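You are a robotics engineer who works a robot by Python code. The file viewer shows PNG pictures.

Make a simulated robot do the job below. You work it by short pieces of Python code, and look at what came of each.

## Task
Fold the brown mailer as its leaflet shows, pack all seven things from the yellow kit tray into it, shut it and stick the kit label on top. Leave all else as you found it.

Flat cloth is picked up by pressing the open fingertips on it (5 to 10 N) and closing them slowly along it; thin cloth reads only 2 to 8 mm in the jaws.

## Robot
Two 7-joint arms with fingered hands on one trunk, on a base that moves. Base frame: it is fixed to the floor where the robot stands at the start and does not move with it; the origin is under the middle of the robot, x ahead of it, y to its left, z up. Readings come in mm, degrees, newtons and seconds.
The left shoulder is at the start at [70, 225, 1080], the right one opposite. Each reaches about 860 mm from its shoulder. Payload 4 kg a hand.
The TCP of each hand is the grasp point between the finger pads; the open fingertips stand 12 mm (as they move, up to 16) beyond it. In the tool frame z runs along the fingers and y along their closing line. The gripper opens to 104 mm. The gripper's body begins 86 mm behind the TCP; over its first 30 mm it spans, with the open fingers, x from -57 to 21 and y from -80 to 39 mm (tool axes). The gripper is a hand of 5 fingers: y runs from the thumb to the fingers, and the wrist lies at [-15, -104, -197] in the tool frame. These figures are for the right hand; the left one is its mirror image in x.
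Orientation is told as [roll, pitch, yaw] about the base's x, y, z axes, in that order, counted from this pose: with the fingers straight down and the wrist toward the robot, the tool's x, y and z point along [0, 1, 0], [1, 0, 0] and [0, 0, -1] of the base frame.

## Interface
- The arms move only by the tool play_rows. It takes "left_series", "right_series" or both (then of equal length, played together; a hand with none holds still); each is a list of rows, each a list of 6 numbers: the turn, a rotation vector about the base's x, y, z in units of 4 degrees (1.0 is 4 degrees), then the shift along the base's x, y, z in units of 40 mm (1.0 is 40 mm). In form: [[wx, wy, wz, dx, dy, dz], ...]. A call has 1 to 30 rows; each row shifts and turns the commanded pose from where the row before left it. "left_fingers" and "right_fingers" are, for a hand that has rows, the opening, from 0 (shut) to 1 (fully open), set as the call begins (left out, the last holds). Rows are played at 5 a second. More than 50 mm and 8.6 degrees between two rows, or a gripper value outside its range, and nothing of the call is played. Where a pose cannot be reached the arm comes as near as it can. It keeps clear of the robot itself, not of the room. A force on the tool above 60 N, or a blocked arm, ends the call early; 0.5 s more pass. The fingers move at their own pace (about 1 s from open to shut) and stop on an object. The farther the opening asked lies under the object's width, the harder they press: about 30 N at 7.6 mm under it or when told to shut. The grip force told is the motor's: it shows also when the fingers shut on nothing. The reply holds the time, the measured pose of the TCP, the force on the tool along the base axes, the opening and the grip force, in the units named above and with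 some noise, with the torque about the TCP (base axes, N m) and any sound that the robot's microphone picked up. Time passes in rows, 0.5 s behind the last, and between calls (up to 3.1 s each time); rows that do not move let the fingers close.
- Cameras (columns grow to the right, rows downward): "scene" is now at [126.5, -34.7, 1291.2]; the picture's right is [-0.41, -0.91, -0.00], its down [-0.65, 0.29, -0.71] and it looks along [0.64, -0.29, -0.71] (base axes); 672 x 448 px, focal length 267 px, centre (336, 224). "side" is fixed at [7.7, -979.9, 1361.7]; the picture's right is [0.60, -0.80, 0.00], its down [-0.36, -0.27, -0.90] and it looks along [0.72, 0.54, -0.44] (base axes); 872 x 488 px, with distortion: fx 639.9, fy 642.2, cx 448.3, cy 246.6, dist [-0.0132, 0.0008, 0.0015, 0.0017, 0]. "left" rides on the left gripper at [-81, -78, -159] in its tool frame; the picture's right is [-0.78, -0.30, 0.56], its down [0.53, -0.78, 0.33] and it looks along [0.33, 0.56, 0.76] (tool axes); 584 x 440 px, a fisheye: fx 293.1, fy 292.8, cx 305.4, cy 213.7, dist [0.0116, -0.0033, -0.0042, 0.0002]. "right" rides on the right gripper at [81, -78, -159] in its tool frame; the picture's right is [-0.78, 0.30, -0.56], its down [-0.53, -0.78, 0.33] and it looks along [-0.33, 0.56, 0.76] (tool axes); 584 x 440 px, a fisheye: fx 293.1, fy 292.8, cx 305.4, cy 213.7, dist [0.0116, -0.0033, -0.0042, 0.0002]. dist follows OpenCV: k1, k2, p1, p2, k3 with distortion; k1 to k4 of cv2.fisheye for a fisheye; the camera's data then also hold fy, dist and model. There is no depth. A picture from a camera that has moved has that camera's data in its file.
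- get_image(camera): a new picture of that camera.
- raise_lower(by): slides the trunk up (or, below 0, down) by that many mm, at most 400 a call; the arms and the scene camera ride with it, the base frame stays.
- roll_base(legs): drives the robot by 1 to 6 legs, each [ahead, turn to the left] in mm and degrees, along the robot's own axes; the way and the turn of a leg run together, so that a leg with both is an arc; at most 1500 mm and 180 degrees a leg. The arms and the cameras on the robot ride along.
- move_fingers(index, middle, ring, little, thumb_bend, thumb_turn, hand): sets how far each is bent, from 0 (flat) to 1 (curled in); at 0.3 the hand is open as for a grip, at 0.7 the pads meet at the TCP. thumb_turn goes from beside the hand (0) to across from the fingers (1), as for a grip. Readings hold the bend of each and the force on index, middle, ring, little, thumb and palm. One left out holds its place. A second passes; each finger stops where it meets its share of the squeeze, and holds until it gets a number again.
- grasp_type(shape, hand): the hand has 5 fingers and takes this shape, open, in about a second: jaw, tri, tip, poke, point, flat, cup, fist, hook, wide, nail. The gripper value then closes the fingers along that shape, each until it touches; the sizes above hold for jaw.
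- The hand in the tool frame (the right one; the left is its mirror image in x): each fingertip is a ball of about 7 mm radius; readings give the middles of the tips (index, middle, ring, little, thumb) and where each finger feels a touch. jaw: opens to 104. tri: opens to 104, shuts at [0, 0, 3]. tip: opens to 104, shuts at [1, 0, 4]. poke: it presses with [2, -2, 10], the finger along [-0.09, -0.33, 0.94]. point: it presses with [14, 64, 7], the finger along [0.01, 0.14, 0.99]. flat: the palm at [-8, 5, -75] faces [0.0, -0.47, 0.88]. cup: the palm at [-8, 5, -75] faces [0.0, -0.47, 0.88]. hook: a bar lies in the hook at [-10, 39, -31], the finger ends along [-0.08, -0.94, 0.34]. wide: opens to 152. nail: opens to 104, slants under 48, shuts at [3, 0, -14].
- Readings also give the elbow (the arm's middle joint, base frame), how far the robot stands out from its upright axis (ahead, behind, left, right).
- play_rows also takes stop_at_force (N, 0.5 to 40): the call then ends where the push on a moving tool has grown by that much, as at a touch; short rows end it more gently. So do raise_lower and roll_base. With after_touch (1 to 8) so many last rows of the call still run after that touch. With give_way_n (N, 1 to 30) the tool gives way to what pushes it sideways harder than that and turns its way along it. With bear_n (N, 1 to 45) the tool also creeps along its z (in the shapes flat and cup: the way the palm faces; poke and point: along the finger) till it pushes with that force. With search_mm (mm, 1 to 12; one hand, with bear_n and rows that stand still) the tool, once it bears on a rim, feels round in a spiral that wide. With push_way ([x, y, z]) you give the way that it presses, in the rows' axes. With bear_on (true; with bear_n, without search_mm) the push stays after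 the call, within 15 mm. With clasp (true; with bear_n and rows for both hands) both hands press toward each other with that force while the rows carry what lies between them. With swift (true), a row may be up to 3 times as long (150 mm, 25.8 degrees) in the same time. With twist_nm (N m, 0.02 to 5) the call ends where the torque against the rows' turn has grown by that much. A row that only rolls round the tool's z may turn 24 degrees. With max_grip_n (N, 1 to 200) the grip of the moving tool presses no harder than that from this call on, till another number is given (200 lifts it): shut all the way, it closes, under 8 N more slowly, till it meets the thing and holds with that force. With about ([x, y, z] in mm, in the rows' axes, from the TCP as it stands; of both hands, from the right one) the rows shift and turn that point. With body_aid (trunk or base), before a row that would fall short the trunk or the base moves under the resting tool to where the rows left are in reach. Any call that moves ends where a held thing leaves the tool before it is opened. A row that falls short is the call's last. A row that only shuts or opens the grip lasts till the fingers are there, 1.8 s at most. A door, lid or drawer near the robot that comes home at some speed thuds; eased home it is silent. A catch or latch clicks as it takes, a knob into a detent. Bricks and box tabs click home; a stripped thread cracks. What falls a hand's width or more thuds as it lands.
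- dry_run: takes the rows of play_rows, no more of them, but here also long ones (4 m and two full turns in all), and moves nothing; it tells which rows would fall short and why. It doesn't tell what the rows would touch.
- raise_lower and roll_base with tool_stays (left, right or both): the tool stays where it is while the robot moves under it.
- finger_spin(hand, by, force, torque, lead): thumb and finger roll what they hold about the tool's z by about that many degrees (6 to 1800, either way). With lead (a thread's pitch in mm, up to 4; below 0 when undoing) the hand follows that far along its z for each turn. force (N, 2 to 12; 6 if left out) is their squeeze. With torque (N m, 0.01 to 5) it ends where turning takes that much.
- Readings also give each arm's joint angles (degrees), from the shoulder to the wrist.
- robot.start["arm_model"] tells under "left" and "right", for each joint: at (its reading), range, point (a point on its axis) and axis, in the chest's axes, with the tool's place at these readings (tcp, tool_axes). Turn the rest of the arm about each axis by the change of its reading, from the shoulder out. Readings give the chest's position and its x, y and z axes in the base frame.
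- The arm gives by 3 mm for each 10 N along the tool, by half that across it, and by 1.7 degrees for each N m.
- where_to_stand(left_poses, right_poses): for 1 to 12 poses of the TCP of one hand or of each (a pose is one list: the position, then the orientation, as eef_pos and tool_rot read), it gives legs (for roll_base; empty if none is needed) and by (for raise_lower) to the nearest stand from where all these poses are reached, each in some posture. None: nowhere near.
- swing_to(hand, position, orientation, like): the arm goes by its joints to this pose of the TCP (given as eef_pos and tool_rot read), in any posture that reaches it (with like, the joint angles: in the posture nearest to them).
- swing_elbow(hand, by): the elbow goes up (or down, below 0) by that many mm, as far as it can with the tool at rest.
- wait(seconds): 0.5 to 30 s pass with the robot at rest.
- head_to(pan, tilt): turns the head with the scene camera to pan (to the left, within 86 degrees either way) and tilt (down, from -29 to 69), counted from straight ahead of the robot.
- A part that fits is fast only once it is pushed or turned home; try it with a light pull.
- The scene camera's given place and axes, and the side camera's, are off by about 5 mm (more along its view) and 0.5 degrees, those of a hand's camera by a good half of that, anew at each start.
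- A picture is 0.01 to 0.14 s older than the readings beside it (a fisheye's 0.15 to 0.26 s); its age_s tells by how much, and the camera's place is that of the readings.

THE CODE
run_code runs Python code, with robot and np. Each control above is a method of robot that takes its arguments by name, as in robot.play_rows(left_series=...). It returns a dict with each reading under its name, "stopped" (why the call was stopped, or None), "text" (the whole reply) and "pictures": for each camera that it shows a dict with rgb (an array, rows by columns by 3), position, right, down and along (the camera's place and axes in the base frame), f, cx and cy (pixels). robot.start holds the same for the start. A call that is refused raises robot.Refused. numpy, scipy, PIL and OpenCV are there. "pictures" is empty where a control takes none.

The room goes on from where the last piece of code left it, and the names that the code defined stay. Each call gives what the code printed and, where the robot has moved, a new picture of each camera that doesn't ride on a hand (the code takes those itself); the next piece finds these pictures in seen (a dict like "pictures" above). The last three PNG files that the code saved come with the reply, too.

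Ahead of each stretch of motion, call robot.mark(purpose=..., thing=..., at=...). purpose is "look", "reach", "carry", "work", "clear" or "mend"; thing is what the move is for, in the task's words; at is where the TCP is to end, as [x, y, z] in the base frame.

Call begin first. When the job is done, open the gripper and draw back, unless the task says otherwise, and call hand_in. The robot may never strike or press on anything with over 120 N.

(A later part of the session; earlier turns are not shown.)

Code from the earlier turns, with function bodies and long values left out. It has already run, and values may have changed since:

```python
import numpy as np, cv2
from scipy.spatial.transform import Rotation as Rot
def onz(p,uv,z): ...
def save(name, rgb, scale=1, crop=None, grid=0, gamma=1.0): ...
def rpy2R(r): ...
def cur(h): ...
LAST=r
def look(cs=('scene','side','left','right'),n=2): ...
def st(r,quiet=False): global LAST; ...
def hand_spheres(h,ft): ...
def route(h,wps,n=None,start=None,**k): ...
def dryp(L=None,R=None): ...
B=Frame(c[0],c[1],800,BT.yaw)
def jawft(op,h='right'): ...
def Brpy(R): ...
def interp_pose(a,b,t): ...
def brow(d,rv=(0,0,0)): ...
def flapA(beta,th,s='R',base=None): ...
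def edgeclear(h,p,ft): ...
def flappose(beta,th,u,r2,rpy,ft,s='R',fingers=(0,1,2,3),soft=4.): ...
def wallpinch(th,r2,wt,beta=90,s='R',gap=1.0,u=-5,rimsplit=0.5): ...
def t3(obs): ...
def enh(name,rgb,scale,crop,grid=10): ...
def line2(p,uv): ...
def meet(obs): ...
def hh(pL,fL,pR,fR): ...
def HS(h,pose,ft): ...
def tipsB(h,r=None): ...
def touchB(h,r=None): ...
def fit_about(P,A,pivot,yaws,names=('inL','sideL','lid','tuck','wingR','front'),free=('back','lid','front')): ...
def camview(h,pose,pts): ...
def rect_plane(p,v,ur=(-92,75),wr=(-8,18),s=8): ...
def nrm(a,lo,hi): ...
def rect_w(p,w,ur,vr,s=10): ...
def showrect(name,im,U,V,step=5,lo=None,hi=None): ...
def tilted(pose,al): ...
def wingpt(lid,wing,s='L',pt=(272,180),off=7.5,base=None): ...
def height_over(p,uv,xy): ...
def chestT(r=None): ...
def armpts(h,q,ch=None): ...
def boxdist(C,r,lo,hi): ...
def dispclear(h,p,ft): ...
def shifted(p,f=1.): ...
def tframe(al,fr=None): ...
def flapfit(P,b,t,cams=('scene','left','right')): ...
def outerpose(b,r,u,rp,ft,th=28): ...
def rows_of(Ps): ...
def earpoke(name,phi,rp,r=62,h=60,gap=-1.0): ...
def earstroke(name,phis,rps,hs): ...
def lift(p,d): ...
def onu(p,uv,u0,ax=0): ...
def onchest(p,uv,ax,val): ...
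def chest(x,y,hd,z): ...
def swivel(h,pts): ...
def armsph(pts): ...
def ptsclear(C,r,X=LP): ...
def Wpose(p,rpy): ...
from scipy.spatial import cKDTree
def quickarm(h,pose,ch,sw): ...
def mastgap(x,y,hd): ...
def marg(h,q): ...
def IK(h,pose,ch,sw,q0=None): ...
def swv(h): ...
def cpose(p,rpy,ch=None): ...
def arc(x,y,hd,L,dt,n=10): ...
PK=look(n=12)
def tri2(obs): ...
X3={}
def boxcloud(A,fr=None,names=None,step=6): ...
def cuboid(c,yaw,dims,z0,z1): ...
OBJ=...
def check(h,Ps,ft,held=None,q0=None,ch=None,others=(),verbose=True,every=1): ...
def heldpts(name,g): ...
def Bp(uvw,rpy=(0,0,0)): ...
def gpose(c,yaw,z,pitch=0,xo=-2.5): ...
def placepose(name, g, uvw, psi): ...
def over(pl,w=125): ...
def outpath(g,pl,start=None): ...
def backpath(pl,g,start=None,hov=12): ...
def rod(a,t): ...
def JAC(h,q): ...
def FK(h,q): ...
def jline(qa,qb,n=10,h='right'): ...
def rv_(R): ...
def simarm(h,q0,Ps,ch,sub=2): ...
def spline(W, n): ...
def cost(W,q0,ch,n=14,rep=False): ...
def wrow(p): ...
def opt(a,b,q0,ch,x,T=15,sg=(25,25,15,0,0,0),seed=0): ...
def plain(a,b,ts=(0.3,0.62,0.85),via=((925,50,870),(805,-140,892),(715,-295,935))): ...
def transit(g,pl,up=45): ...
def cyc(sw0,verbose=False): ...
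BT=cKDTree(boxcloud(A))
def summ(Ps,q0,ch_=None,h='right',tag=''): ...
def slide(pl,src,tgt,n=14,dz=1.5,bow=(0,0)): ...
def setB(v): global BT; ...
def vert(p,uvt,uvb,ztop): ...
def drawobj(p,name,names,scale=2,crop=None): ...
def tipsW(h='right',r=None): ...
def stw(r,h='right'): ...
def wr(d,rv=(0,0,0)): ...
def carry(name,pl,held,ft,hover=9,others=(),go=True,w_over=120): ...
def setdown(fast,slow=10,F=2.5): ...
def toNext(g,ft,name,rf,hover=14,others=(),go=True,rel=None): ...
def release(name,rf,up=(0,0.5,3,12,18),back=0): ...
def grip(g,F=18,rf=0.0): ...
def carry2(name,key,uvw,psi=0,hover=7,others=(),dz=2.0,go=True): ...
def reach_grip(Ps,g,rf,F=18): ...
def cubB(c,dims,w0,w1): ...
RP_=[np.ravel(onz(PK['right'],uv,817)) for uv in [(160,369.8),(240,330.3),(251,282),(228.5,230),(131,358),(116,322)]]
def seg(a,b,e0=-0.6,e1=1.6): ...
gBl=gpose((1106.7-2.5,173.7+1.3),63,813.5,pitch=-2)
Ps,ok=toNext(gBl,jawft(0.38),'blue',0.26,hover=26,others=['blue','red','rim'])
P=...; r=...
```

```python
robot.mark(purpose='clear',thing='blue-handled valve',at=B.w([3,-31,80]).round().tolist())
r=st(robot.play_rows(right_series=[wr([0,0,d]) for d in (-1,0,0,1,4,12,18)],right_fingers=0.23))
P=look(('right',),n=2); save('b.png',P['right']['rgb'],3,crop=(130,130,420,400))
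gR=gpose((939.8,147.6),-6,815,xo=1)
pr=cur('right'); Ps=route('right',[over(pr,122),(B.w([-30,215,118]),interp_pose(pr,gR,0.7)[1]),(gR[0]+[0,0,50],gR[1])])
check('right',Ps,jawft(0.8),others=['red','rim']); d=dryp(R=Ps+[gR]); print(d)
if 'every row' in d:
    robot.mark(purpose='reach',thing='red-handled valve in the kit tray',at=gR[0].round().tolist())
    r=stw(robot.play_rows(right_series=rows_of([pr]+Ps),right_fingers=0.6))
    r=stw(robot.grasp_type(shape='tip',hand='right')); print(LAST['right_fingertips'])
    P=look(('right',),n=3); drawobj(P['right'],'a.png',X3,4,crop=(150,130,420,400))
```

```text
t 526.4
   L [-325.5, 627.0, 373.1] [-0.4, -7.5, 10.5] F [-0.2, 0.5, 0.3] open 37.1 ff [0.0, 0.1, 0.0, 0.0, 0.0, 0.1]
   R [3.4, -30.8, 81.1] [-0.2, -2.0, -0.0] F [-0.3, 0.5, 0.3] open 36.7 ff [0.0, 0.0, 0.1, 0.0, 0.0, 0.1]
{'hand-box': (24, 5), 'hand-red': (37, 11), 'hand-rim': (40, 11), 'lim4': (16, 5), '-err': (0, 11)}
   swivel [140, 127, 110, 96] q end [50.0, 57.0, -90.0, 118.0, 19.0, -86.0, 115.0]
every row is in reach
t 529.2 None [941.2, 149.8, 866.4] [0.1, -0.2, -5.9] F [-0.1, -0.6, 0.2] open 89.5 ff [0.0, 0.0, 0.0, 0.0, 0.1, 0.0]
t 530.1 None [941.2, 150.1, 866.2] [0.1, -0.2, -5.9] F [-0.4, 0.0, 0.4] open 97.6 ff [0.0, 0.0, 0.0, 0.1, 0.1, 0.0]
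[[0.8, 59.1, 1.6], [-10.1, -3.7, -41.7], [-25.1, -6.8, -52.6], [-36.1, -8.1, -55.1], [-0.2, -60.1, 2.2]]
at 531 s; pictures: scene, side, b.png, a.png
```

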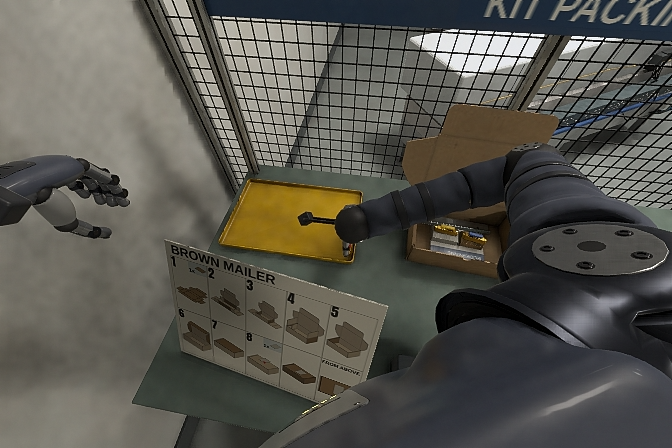

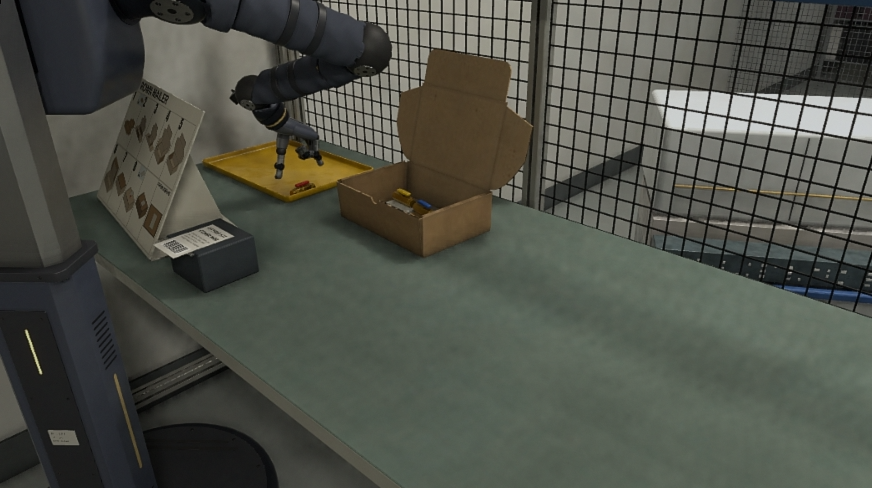

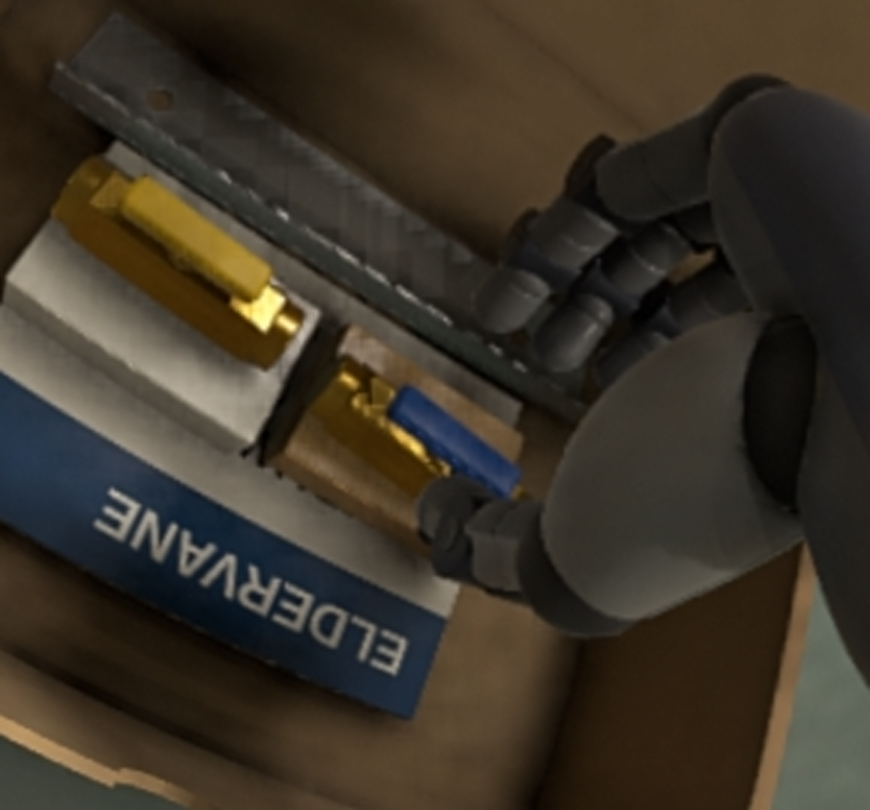

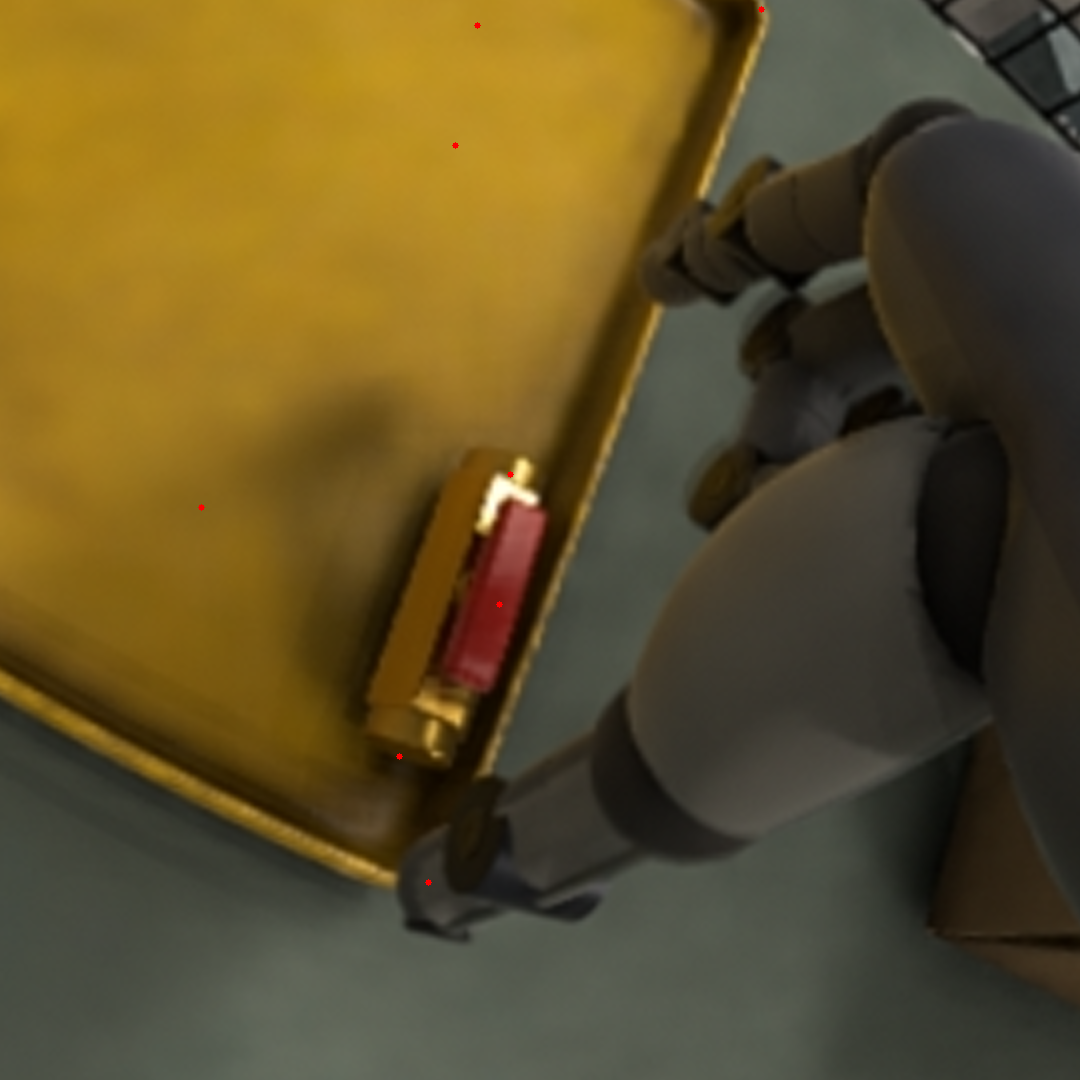

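```python
FT_TIP=np.array([[0.8,42,3],[-8.5,-3.7,-46.7],[-25,-6.7,-54.9],[-37.3,-8.7,-60.6],[0,-42,3.]])
S_,nm_=hand_spheres('right',FT_TIP); print({n:S_[np.array(nm_)==n][np.argmax((S_[:,2]+S_[:,3])[np.array(nm_)==n])].round(0).tolist() for n in ('middle','ring','little')})
def solid(c,dims,w0,w1): return np.vstack([cubB(c,dims,a,b) for a,b in ((w0,w1),((2*w0+w1)/3,(w0+2*w1)/3))])
INS=np.vstack([solid((6.5,39.5),(43,71),11.6,31),solid((6.5,-35),(41.4,61),11.6,29.6),solid((7,41),(22,67),31,60),solid((3,-36),(22,67),29.6,59),cubB((49,0),(2.5,199),3,17)])
BKP=cubB((-8.5,0),(104,148),2.6,11.6); TI=cKDTree(INS); TBk=cKDTree(BKP)
best=[]
for (u,v,w0) in [(u,v,2.6) for u in (-25,-10,5) for v in (-100,-90,90,100)]+[(u,v,11.6) for u in (-32,-40,-48) for v in (-30,0,30)]:
  for psi in ((0,15,-15) if w0<5 else (90,75,105)):
    for roll in (20,10,0,-10,-20,-30,-40):
        R=B.R@Rot.from_euler('z',psi,degrees=True).as_matrix()@rpy2R([roll,0,0]); p=(B.w([u,v,w0+11.5])-R@np.array([0.5,0,3]),R)
        C=p[0]+S_[:,:3]@R.T; rr=S_[:,3]; d=min((TI.query(C)[0]-rr).min(),(BT.query(C)[0]-rr).min(),(TBk.query(C)[0]-rr).min()+(99 if w0>5 else 0))
        V=cuboid(B.w([u,v,0])[:2],B.yaw+psi,(66,22),800+w0+8,800+w0+12); dv=min(TI.query(V)[0].min(),TBk.query(V)[0].min()+(99 if w0>5 else 0)); dw=BT.query(V)[0].min()
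        best.append((round(d,1),round(dv),round(dw),u,v,psi,roll))
for b_ in sorted([b_ for b_ in best if b_[1]>=3 and b_[2]>=16],reverse=True)[:14]: print(b_)
```

```text
{'middle': [-10.0, 31.0, -30.0, 9.0], 'ring': [-27.0, 22.0, -32.0, 9.0], 'little': [-41.0, 18.0, -44.0, 9.0]}
(np.float64(14.2), 14, 26, -48, 30, 105, -10)
(np.float64(14.1), 15, 26, -48, 0, 105, -10)
(np.float64(13.9), 14, 42, -40, 0, 90, -20)
(np.float64(13.8), 14, 42, -40, 30, 90, -20)
(np.float64(12.8), 15, 26, -48, -30, 105, -10)
(np.float64(11.6), 22, 34, -48, -30, 90, -20)
(np.float64(11.5), 22, 34, -48, 30, 90, -20)
(np.float64(11.5), 22, 34, -48, 0, 90, -20)
(np.float64(11.1), 22, 34, -48, 30, 90, -10)
(np.float64(11.0), 22, 34, -48, 0, 90, -10)
(np.float64(10.3), 14, 42, -40, -30, 90, -20)
(np.float64(10.2), 6, 50, -32, -30, 90, -30)
(np.float64(10.1), 22, 34, -48, -30, 90, -10)
(np.float64(9.5), 6, 50, -32, 30, 90, -30)
at 531 s; pictures: none, as the robot has not moved
```

```python
Rr=rpy2R([-15,0,-6]); gR=(np.array([941.5,147.8,815.0])-Rr@np.array([0.5,0,3]),Rr)
Ps=route('right',[(gR[0]+[0,0,24],Rr)],v=14,w=4)+[(gR[0]+[0,0,d],Rr) for d in (20,)]
r=stw(robot.play_rows(right_series=rows_of([cur('right')]+Ps),right_fingers=0.75)); print(tipsW()[[0,4]].tolist(),LAST['right_fingertips'])
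P=look(('right',),n=3); drawobj(P['right'],'a.png',X3,4,crop=(150,130,420,400))
```

```text
t 534.7 None [939.1, 144.7, 839.2] [-14.7, 0.1, -5.8] F [0.1, -0.5, 0.6] open 74.2 ff [0.0, 0.0, 0.0, 0.0, 0.1, 0.0]
[[984.3, 139.1, 834.9], [893.8, 149.3, 835.9]] [[0.1, 45.5, 4.3], [-9.1, -4.3, -46.9], [-25.5, -6.4, -55.3], [-36.4, -7.6, -60.8], [0.9, -45.5, 3.3]]
at 535 s; pictures: scene, side, a.png
```

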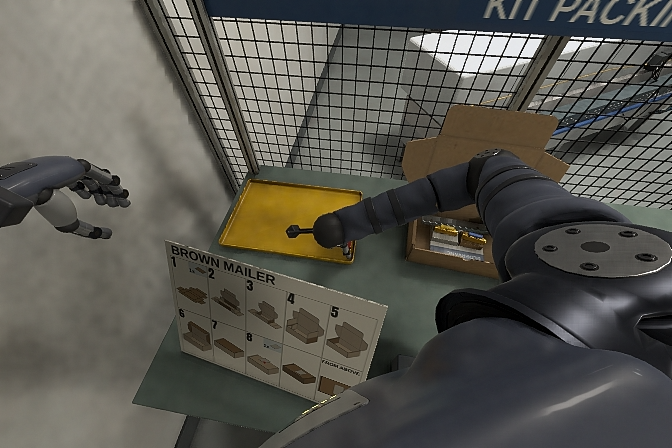

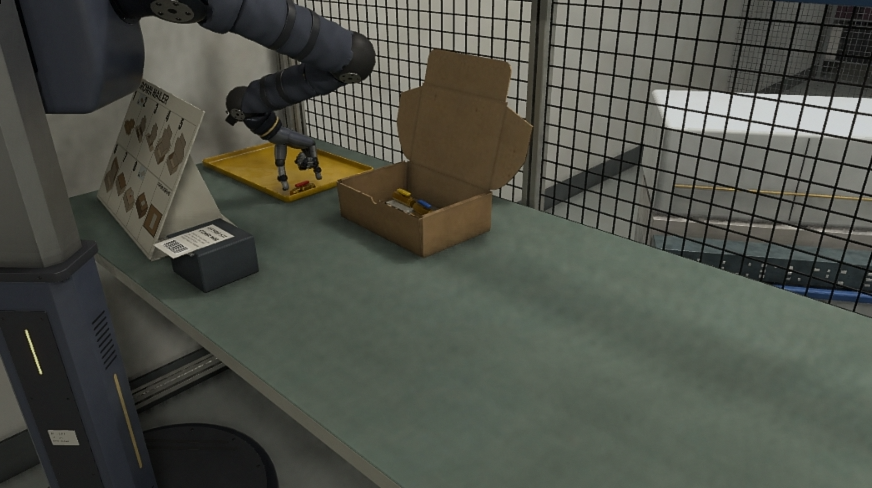

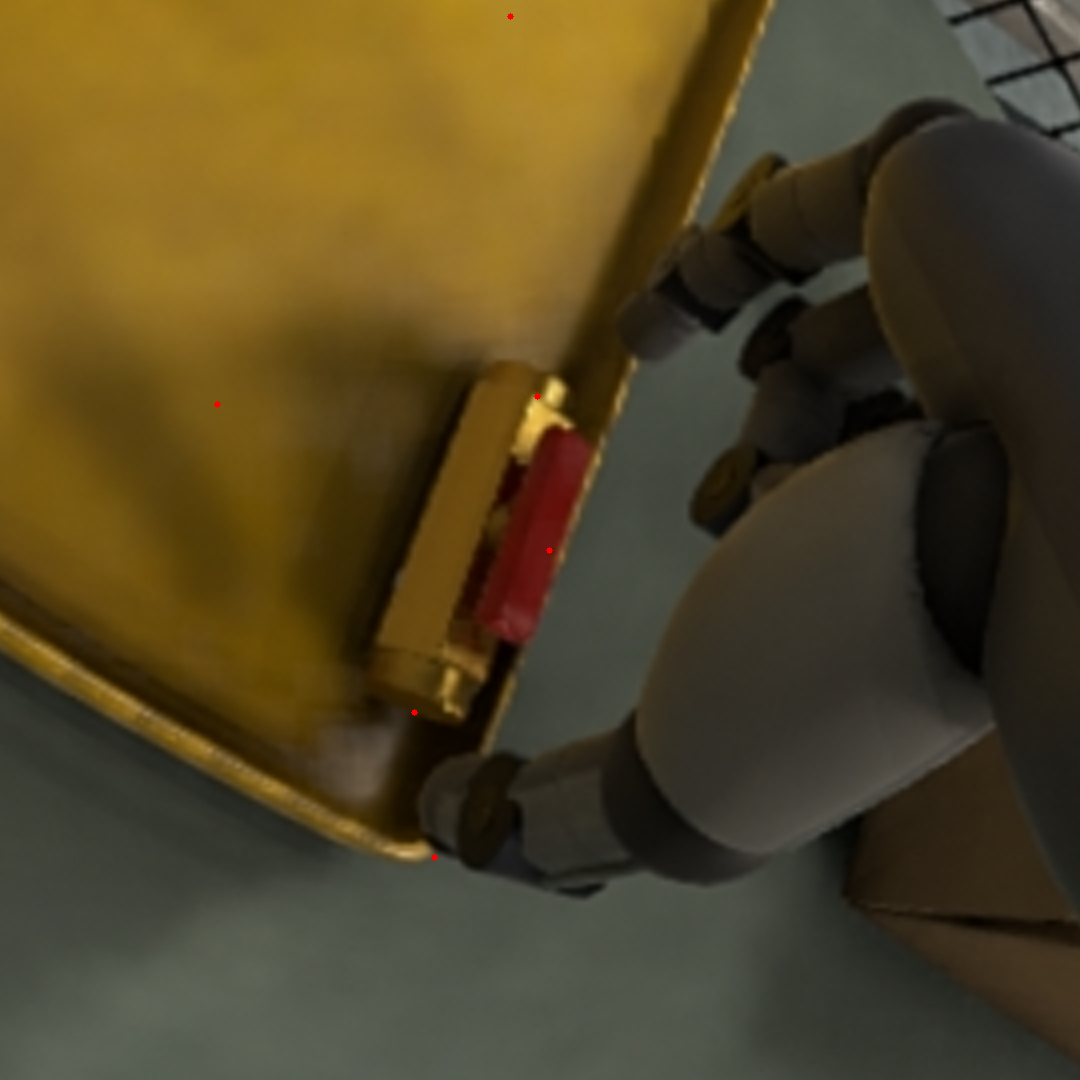

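```python
r=stw(robot.play_rows(right_series=[wr([1.5,2.1,-3]),wr([1.5,2.1,-4]),wr([0,0,-5]),wr([0,0,-4]),wr([0,0,-3]),wr([0,0,-1.5])],stop_at_force=3)); print(tipsW()[[0,4]].tolist())
if tipsW()[4,2]<818:
    r=stw(robot.play_rows(right_series=[wr([0,0,0])]*3,right_fingers=0.3,max_grip_n=20)); print(tipsW()[[0,4]].tolist(),r['right_touch'])
P=look(('right',),n=3); save('a.png',P['right']['rgb'],4,crop=(150,130,420,400))
```

```text
t 536.2 None [942.1, 147.6, 816.2] [-14.7, 0.1, -5.8] F [-0.2, 0.9, 0.0] open 74.2 ff [0.1, 0.1, 0.1, 0.0, 0.0, 0.1]
[[987.3, 142.0, 811.9], [896.8, 152.2, 812.9]]
t 537.9 None [942.4, 147.8, 816.5] [-14.7, 0.1, -5.8] F [-0.2, 0.4, 0.2] open 56.5 ff [18.8, 0.0, 0.1, 0.0, 18.6, 0.0]
[[977.2, 143.6, 812.5], [904.6, 150.6, 814.2]] [[-0.1, 30.9, 3.6], None, None, None, [-0.1, -32.8, 2.6]]
at 538 s; pictures: scene, side, a.png
```

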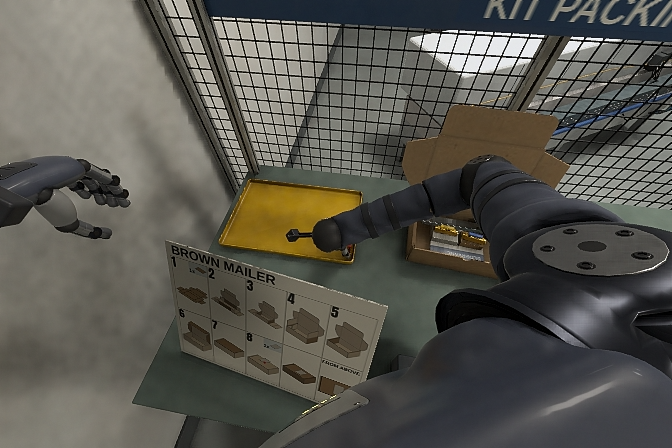

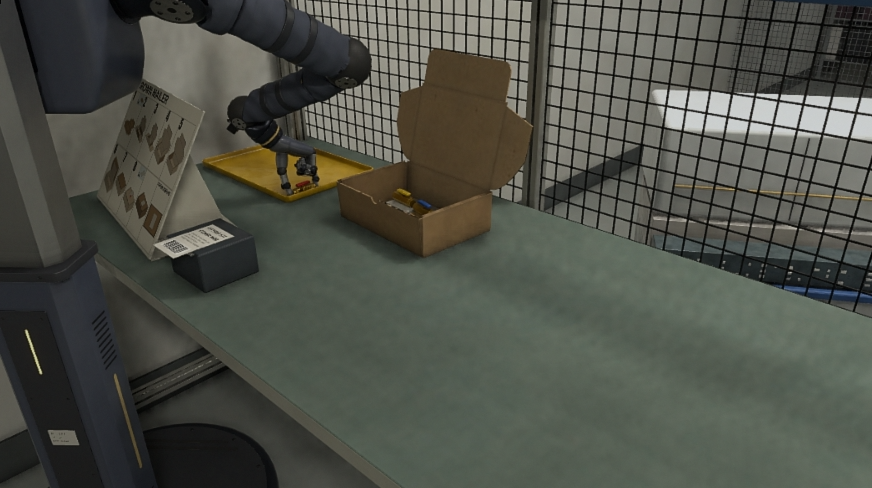

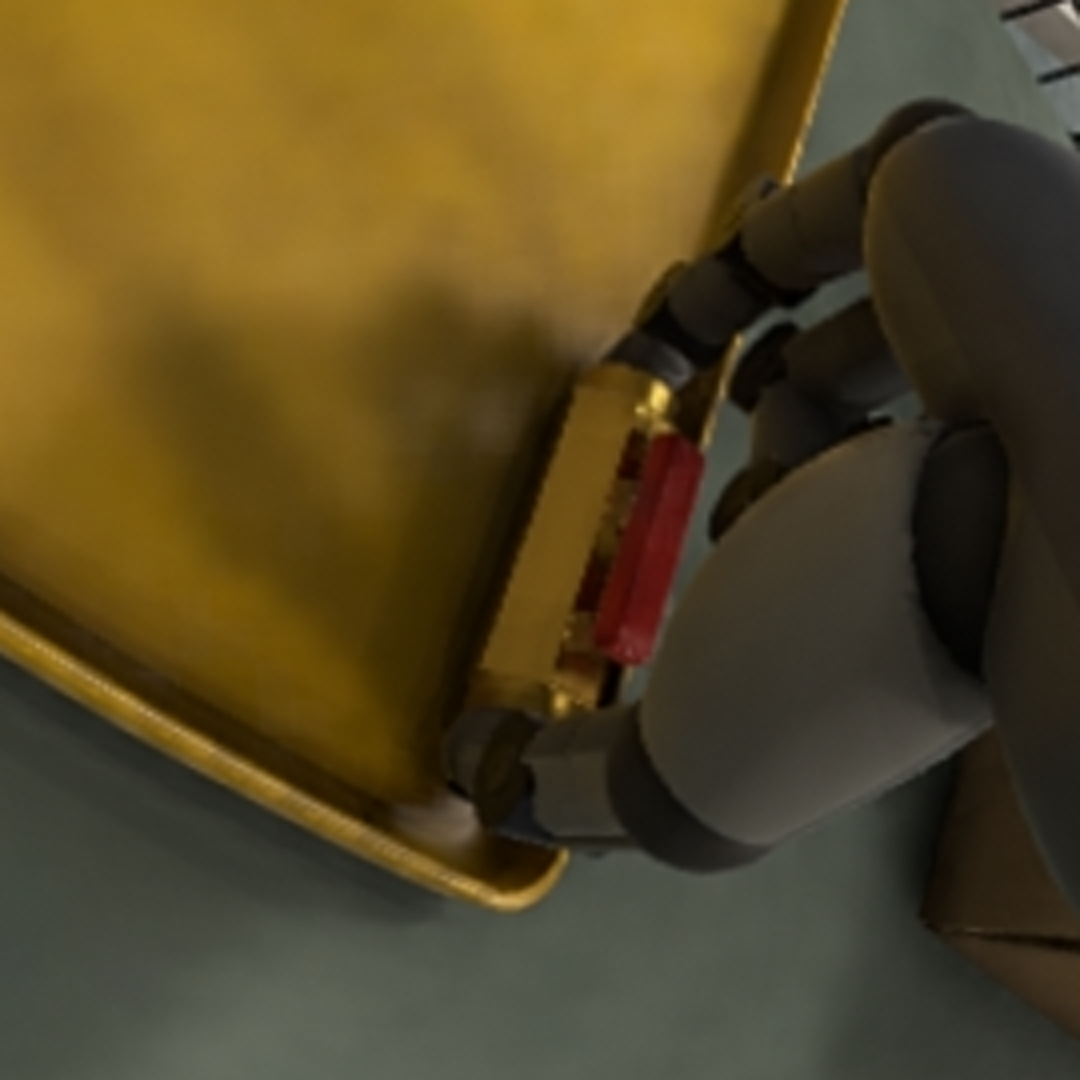

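```python
OBJ['ins']=INS
r=carry2('red-handled valve','red',(-41,12,11.6),psi=90,others=['rim','ins'],dz=0,hover=9)
P=look(('right',),n=2); save('b.png',P['right']['rgb'],1.5)
if r and not r['stopped'] and r['right_opening']>45:
    r=st(robot.play_rows(right_series=[wr([0,0,-2.5])]*6,stop_at_force=2.5))
```

```text
{'hand-box': (27, 15), 'hand-rim': (9, 0), 'hand-ins': (16, 21), 'held-box': (24, 14), 'held-rim': (5, 1), 'held-ins': (15, 20), 'lim6': (18, 2), '-err': (0, 21), 'lim4': (18, 9)}
   swivel [88, 89, 98, 106, 111, 129, 151, 154] q end [32.0, 98.0, -101.0, 99.0, 43.0, 22.0, -1.0]
22 every row is in reach [-41.9  14.5  25.1]
t 542.9
   L [-325.3, 626.8, 373.0] [-0.4, -7.5, 10.5] F [-0.0, 0.2, 0.6] open 37.1 ff [0.0, 0.0, 0.0, 0.0, 0.1, 0.1]
   R [-41.0, 13.7, 34.4] [-14.9, 0.2, 89.8] F [0.0, -0.6, -1.1] open 56.5 ff [18.4, 0.0, 0.0, 0.0, 18.4, 0.1]
None [34.5, 98.6, -103.7, 99.1, 42.4, 21.5, -0.9]
t 544.6
   L [-325.4, 626.9, 373.0] [-0.4, -7.5, 10.5] F [-0.6, -0.6, 0.2] open 37.1 ff [0.1, 0.0, 0.0, 0.0, 0.1, 0.0]
   R [-39.6, 15.1, 25.4] [-15.0, 0.1, 89.7] F [0.2, -0.3, -2.2] open 56.1 ff [18.7, 0.0, 0.0, 0.0, 18.8, 0.1]
   >> stopped in row 6 (right hand): the force on the tool changed by as much as was asked; the commanded pose now lies on the row's line, as far along as the tool got
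at 545 s; pictures: scene, side, b.png
```

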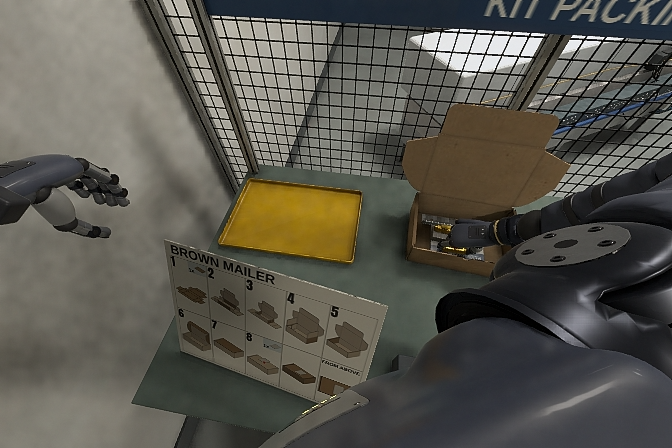

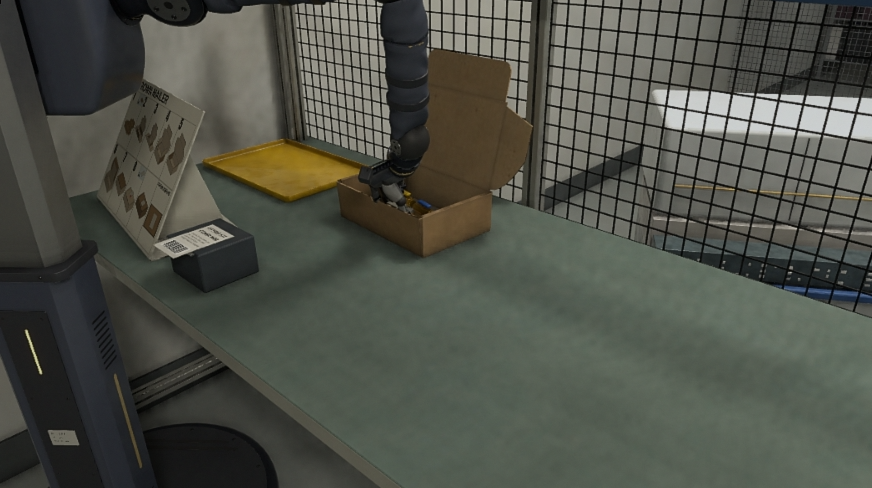

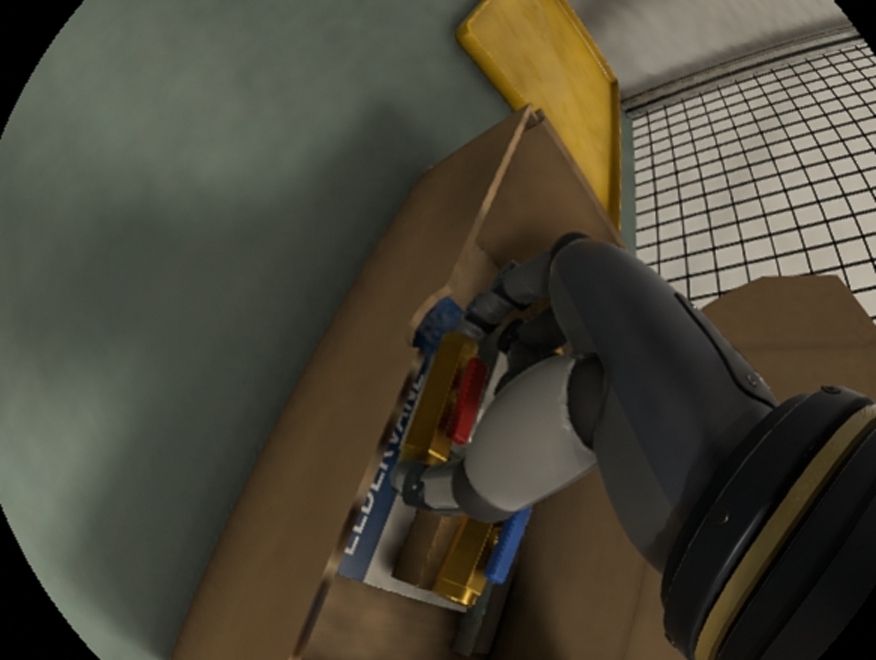

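```python
robot.mark(purpose='clear',thing='red-handled valve',at=B.w([-42,20,110]).round().tolist())
r=st(robot.play_rows(right_series=[brow([0,0,d]) for d in (0,0,1,4,14,24,26,20)],right_fingers=0.8))
P=look(('right','scene'),n=3); save('a.png',P['right']['rgb'],2); save('b.png',P['scene']['rgb'],7,crop=(395,180,535,290))
gw=Bp([12,136,60],(0,14,90))
PA=route('right',[lift(gw,[-4,-5,62])]); q=summ(PA+[gw],LAST['right_joint angles']); print(dryp(R=PA))
for tg in [(684,-449,-10),(670,-440,-15),(700,-470,-10)]:
    PS=slide(gw,(B.o[0],B.o[1],B.yaw),tg,n=22); summ(PS,q,tag=str(tg)); print(dryp(R=PA[::2]+[gw]+PS))
```

```text
t 547.5
   L [-325.8, 627.0, 373.1] [-0.4, -7.5, 10.5] F [0.3, -0.0, 0.0] open 37.1 ff [0.0, 0.0, 0.0, 0.0, 0.0, 0.1]
   R [-43.2, 14.1, 115.2] [-14.8, 0.3, 89.8] F [-0.8, 1.2, 0.2] open 84.1 ff [0.1, 0.0, 0.0, 0.0, 0.0, 0.0]
 marg [4, 21, 66, 34, 137, 96, 105] err 0 sw [150, 161] q [-62, 122, -5, 93, 15, 17, 65] elbow [ 899. -150. 1361.]
every row is in reach
(684, -449, -10) marg [4, 25, 21, 35, 124, 81, 107] err 0 sw [159, 158, 160, 170, -177, -170] q [25, 110, -126, 101, 40, 34, -7] elbow [ 746. -301. 1380.]
every row is in reach
(670, -440, -15) marg [4, 25, 17, 34, 124, 83, 107] err 0 sw [159, 158, 159, 168, -179, -173] q [31, 112, -130, 103, 40, 32, -4] elbow [ 732. -307. 1383.]
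every row is in reach
(700, -470, -10) marg [4, 25, 28, 38, 121, 75, 107] err 0 sw [159, 158, 160, 172, -174, -166] q [15, 107, -119, 96, 43, 40, -5] elbow [ 765. -293. 1371.]
every row is in reach
at 548 s; pictures: scene, side, a.png, b.png
```

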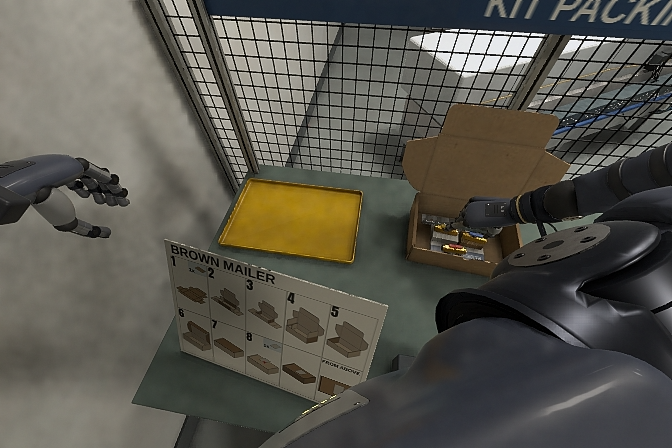

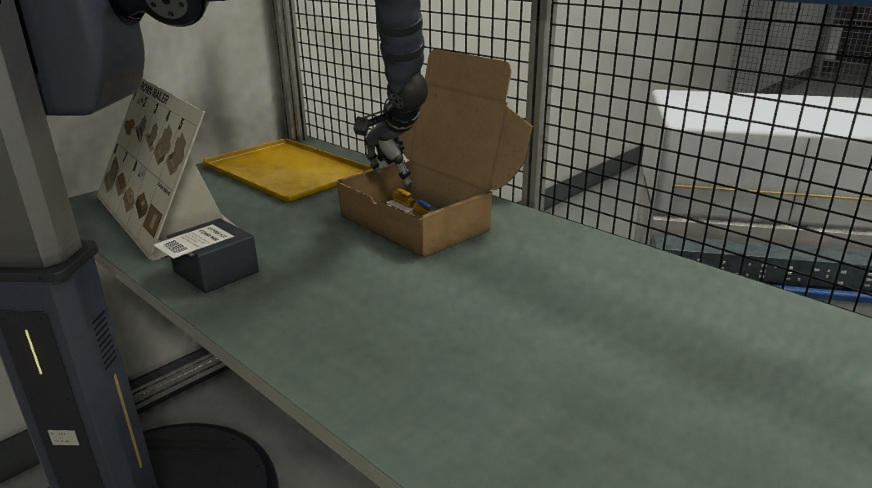

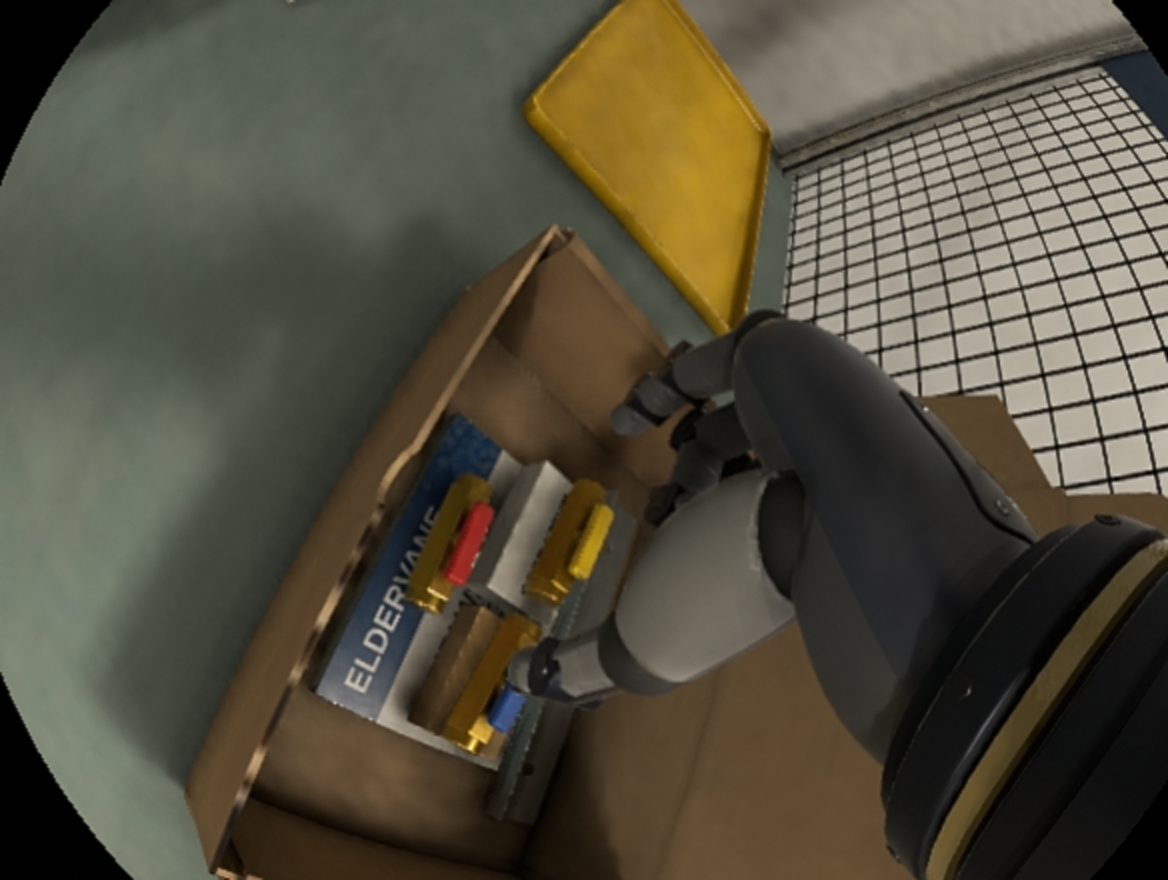

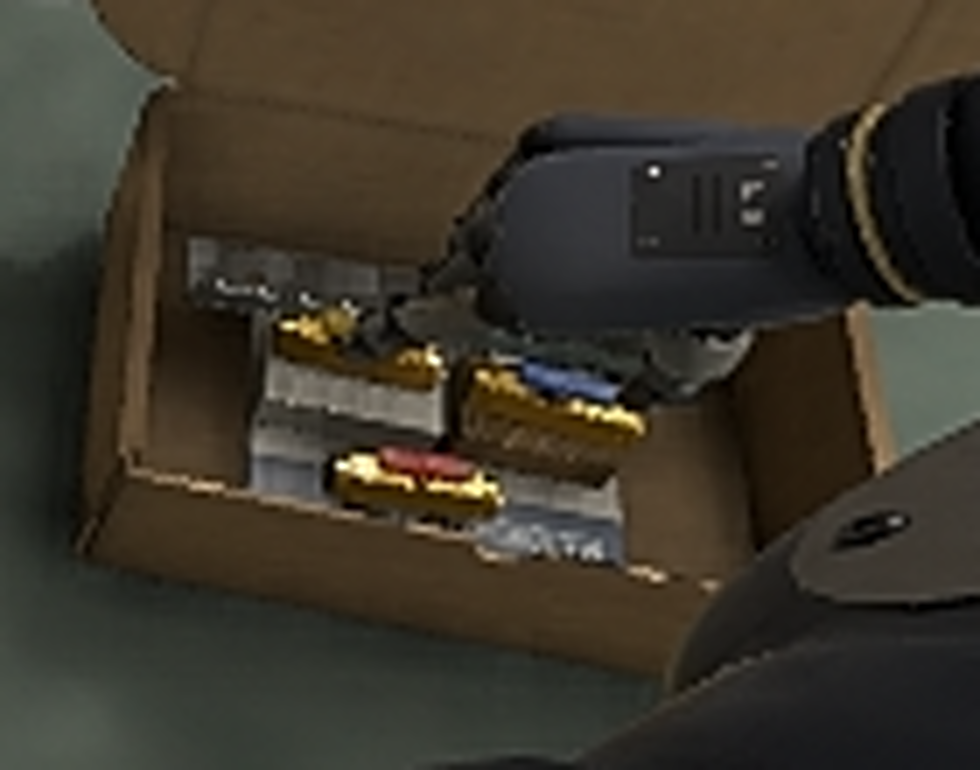

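```python
gw=Bp([8,136,62],(0,10,90)); BC=(700,-480,-10)
PA=route('right',[lift(gw,[-4,-3,58]),lift(gw,[0,0,30])])+[lift(gw,[0,0,d]) for d in (16,6,0)]
check('right',PA,jawft(0.38),others=['ins']); PS=slide(gw,(B.o[0],B.o[1],B.yaw),BC,n=24,dz=0.5); d=dryp(R=PA[::2]+[gw]+PS); print(d)
if 'every row' in d:
    robot.mark(purpose='reach',thing='left wall of the packed mailer',at=gw[0].round().tolist())
    st(robot.grasp_type(shape='jaw',hand='right'),True)
    r=st(robot.play_rows(right_series=rows_of([cur('right')]+PA),right_fingers=0.38))
    if not r['stopped'] and np.linalg.norm(r['right_contact_force'])<3:
        r=st(robot.play_rows(right_series=[wr([0,0,0])]*3,right_fingers=0.0,max_grip_n=26)); print(touchB('right'),LAST['right_joint angles'],LAST['right_elbow'])
```

```text
{'hand-box': (14, 5), 'hand-ins': (26, 7), 'lim4': (34, 0), '-err': (0, 7), 'lim2': (32, 2), 'lim1': (6, 7)}
   swivel [150, 155, 154] q end [-60.0, 116.0, -4.0, 94.0, 11.0, 18.0, 65.0]
every row is in reach
t 550.7
   L [-325.6, 626.7, 373.2] [-0.4, -7.5, 10.5] F [-0.5, -1.2, -0.3] open 37.1 ff [0.1, 0.1, 0.1, 0.0, 0.0, 0.0]
   R [10.5, 137.2, 61.4] [0.1, 9.9, 89.8] F [-0.3, -0.4, -1.0] open 40.5 ff [0.1, 0.0, 0.1, 0.1, 0.0, 0.0]
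t 553.3
   L [-325.9, 627.0, 373.1] [-0.4, -7.5, 10.4] F [0.4, -0.5, 0.3] open 37.1 ff [0.0, 0.0, 0.1, 0.0, 0.0, 0.0]
   R [8.4, 136.1, 61.3] [0.0, 9.8, 90.2] F [-2.0, 0.4, 0.8] open 2.9 ff [12.8, 6.3, 3.6, 2.0, 24.5, 0.1]
[[3.5, 138.2, 55.6], [19.7, 138.6, 56.8], [36.4, 138.1, 60.2], [51.4, 137.6, 72.4], [7.3, 129.4, 60.6]] [-59.6, 111.5, 0.4, 93.6, -8.6, 17.9, 80.6] [873.2, -199.2, 1339.5]
at 553 s; pictures: scene, side
```

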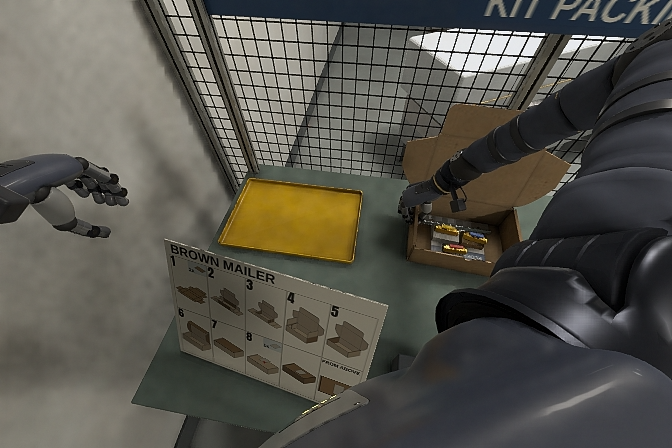

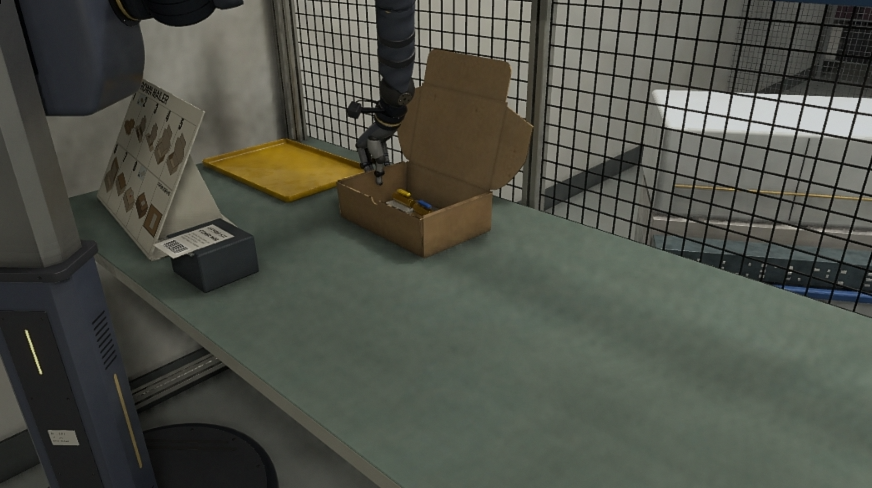

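```python
import inspect
print(cur('right'), cur('left'))
print(B.o,B.yaw)
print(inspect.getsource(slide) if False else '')
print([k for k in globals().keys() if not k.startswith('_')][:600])
```

```text
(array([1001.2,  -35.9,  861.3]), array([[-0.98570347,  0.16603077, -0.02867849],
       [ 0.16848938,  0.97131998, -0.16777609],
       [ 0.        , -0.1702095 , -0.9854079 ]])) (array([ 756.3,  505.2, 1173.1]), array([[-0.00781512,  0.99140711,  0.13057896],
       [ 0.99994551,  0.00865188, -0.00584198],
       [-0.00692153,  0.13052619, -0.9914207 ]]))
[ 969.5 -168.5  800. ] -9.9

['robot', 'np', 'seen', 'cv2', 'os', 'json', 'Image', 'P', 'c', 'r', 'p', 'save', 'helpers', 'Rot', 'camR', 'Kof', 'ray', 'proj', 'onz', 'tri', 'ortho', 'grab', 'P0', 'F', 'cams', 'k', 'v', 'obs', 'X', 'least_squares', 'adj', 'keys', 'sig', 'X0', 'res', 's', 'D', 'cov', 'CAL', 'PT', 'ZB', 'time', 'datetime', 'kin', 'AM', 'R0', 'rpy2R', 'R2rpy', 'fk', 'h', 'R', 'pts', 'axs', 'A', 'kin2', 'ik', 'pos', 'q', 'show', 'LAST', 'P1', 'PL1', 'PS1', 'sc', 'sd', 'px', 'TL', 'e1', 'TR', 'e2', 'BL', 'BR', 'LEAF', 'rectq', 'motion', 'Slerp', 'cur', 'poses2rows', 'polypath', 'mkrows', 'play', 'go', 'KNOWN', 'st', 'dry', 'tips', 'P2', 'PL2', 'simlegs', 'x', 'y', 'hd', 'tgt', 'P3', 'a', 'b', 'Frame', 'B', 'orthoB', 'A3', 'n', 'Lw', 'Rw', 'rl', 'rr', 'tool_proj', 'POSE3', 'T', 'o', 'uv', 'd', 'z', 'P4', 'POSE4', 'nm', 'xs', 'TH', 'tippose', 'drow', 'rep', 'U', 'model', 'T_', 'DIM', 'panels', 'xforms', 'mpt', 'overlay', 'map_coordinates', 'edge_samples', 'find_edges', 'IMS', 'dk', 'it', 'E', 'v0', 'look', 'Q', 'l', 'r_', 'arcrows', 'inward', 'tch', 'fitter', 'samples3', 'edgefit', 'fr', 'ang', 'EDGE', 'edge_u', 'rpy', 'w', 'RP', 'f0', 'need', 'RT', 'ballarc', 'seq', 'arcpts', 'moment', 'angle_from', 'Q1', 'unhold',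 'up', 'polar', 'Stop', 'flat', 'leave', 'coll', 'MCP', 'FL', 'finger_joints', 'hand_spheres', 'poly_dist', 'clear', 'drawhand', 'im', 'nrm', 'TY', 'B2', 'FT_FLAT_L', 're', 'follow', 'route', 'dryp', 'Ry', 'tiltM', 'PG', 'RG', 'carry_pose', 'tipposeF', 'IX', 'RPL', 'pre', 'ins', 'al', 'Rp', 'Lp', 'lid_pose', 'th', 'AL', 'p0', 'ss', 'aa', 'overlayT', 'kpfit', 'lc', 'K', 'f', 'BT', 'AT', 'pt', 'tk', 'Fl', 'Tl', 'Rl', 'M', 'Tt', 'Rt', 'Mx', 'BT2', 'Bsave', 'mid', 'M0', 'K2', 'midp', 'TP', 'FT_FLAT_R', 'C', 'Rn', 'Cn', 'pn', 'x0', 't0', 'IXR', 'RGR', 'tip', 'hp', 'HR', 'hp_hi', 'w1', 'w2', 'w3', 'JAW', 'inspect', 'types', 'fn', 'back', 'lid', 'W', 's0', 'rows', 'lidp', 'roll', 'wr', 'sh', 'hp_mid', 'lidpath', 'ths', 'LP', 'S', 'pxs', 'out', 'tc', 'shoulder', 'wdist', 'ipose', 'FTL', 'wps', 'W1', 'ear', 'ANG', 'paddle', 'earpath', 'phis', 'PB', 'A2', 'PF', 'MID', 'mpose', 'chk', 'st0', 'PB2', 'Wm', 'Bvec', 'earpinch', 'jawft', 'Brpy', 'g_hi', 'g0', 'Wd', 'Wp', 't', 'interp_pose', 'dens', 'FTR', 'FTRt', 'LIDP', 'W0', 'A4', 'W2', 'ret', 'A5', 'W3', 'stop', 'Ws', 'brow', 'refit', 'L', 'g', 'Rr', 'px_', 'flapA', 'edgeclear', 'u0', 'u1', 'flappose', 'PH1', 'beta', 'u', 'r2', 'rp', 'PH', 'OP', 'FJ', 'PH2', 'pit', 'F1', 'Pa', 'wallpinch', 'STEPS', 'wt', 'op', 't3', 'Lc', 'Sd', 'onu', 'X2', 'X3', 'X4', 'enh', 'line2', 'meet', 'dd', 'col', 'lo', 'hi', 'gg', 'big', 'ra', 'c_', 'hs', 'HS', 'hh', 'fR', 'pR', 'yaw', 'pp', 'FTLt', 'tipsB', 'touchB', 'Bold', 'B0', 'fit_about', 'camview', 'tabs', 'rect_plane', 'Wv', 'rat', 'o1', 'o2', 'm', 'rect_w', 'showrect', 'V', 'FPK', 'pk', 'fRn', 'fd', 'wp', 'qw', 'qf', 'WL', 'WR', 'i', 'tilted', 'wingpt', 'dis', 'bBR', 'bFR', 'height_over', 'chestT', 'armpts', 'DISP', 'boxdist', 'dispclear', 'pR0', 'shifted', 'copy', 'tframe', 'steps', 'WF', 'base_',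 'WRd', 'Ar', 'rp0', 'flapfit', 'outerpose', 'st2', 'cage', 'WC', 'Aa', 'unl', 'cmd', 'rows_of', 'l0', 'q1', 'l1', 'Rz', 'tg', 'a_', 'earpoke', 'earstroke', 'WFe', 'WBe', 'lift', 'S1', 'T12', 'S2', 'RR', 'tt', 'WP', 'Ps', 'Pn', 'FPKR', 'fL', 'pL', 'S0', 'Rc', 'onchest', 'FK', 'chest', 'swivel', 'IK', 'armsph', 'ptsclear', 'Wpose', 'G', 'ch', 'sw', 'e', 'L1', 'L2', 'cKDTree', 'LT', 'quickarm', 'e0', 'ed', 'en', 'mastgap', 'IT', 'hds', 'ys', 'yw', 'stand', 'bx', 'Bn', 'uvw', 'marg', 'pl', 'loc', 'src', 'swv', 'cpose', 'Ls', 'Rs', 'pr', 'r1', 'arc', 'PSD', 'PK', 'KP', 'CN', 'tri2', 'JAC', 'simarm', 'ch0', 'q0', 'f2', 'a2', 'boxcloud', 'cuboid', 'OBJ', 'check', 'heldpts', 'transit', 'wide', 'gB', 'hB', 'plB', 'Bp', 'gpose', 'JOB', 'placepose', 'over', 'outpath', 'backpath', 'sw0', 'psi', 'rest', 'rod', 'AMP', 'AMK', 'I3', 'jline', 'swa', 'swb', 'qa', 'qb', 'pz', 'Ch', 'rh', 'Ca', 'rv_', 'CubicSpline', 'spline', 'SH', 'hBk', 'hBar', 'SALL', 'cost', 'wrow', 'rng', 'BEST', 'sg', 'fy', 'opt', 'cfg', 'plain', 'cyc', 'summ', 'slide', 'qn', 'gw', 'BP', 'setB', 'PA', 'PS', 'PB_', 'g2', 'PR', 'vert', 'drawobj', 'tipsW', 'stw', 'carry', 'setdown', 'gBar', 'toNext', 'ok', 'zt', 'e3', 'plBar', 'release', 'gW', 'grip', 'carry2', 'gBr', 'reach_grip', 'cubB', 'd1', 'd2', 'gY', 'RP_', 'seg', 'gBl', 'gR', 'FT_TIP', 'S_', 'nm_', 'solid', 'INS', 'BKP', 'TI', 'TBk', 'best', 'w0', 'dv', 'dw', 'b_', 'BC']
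at 553 s; pictures: none, as the robot has not moved
```

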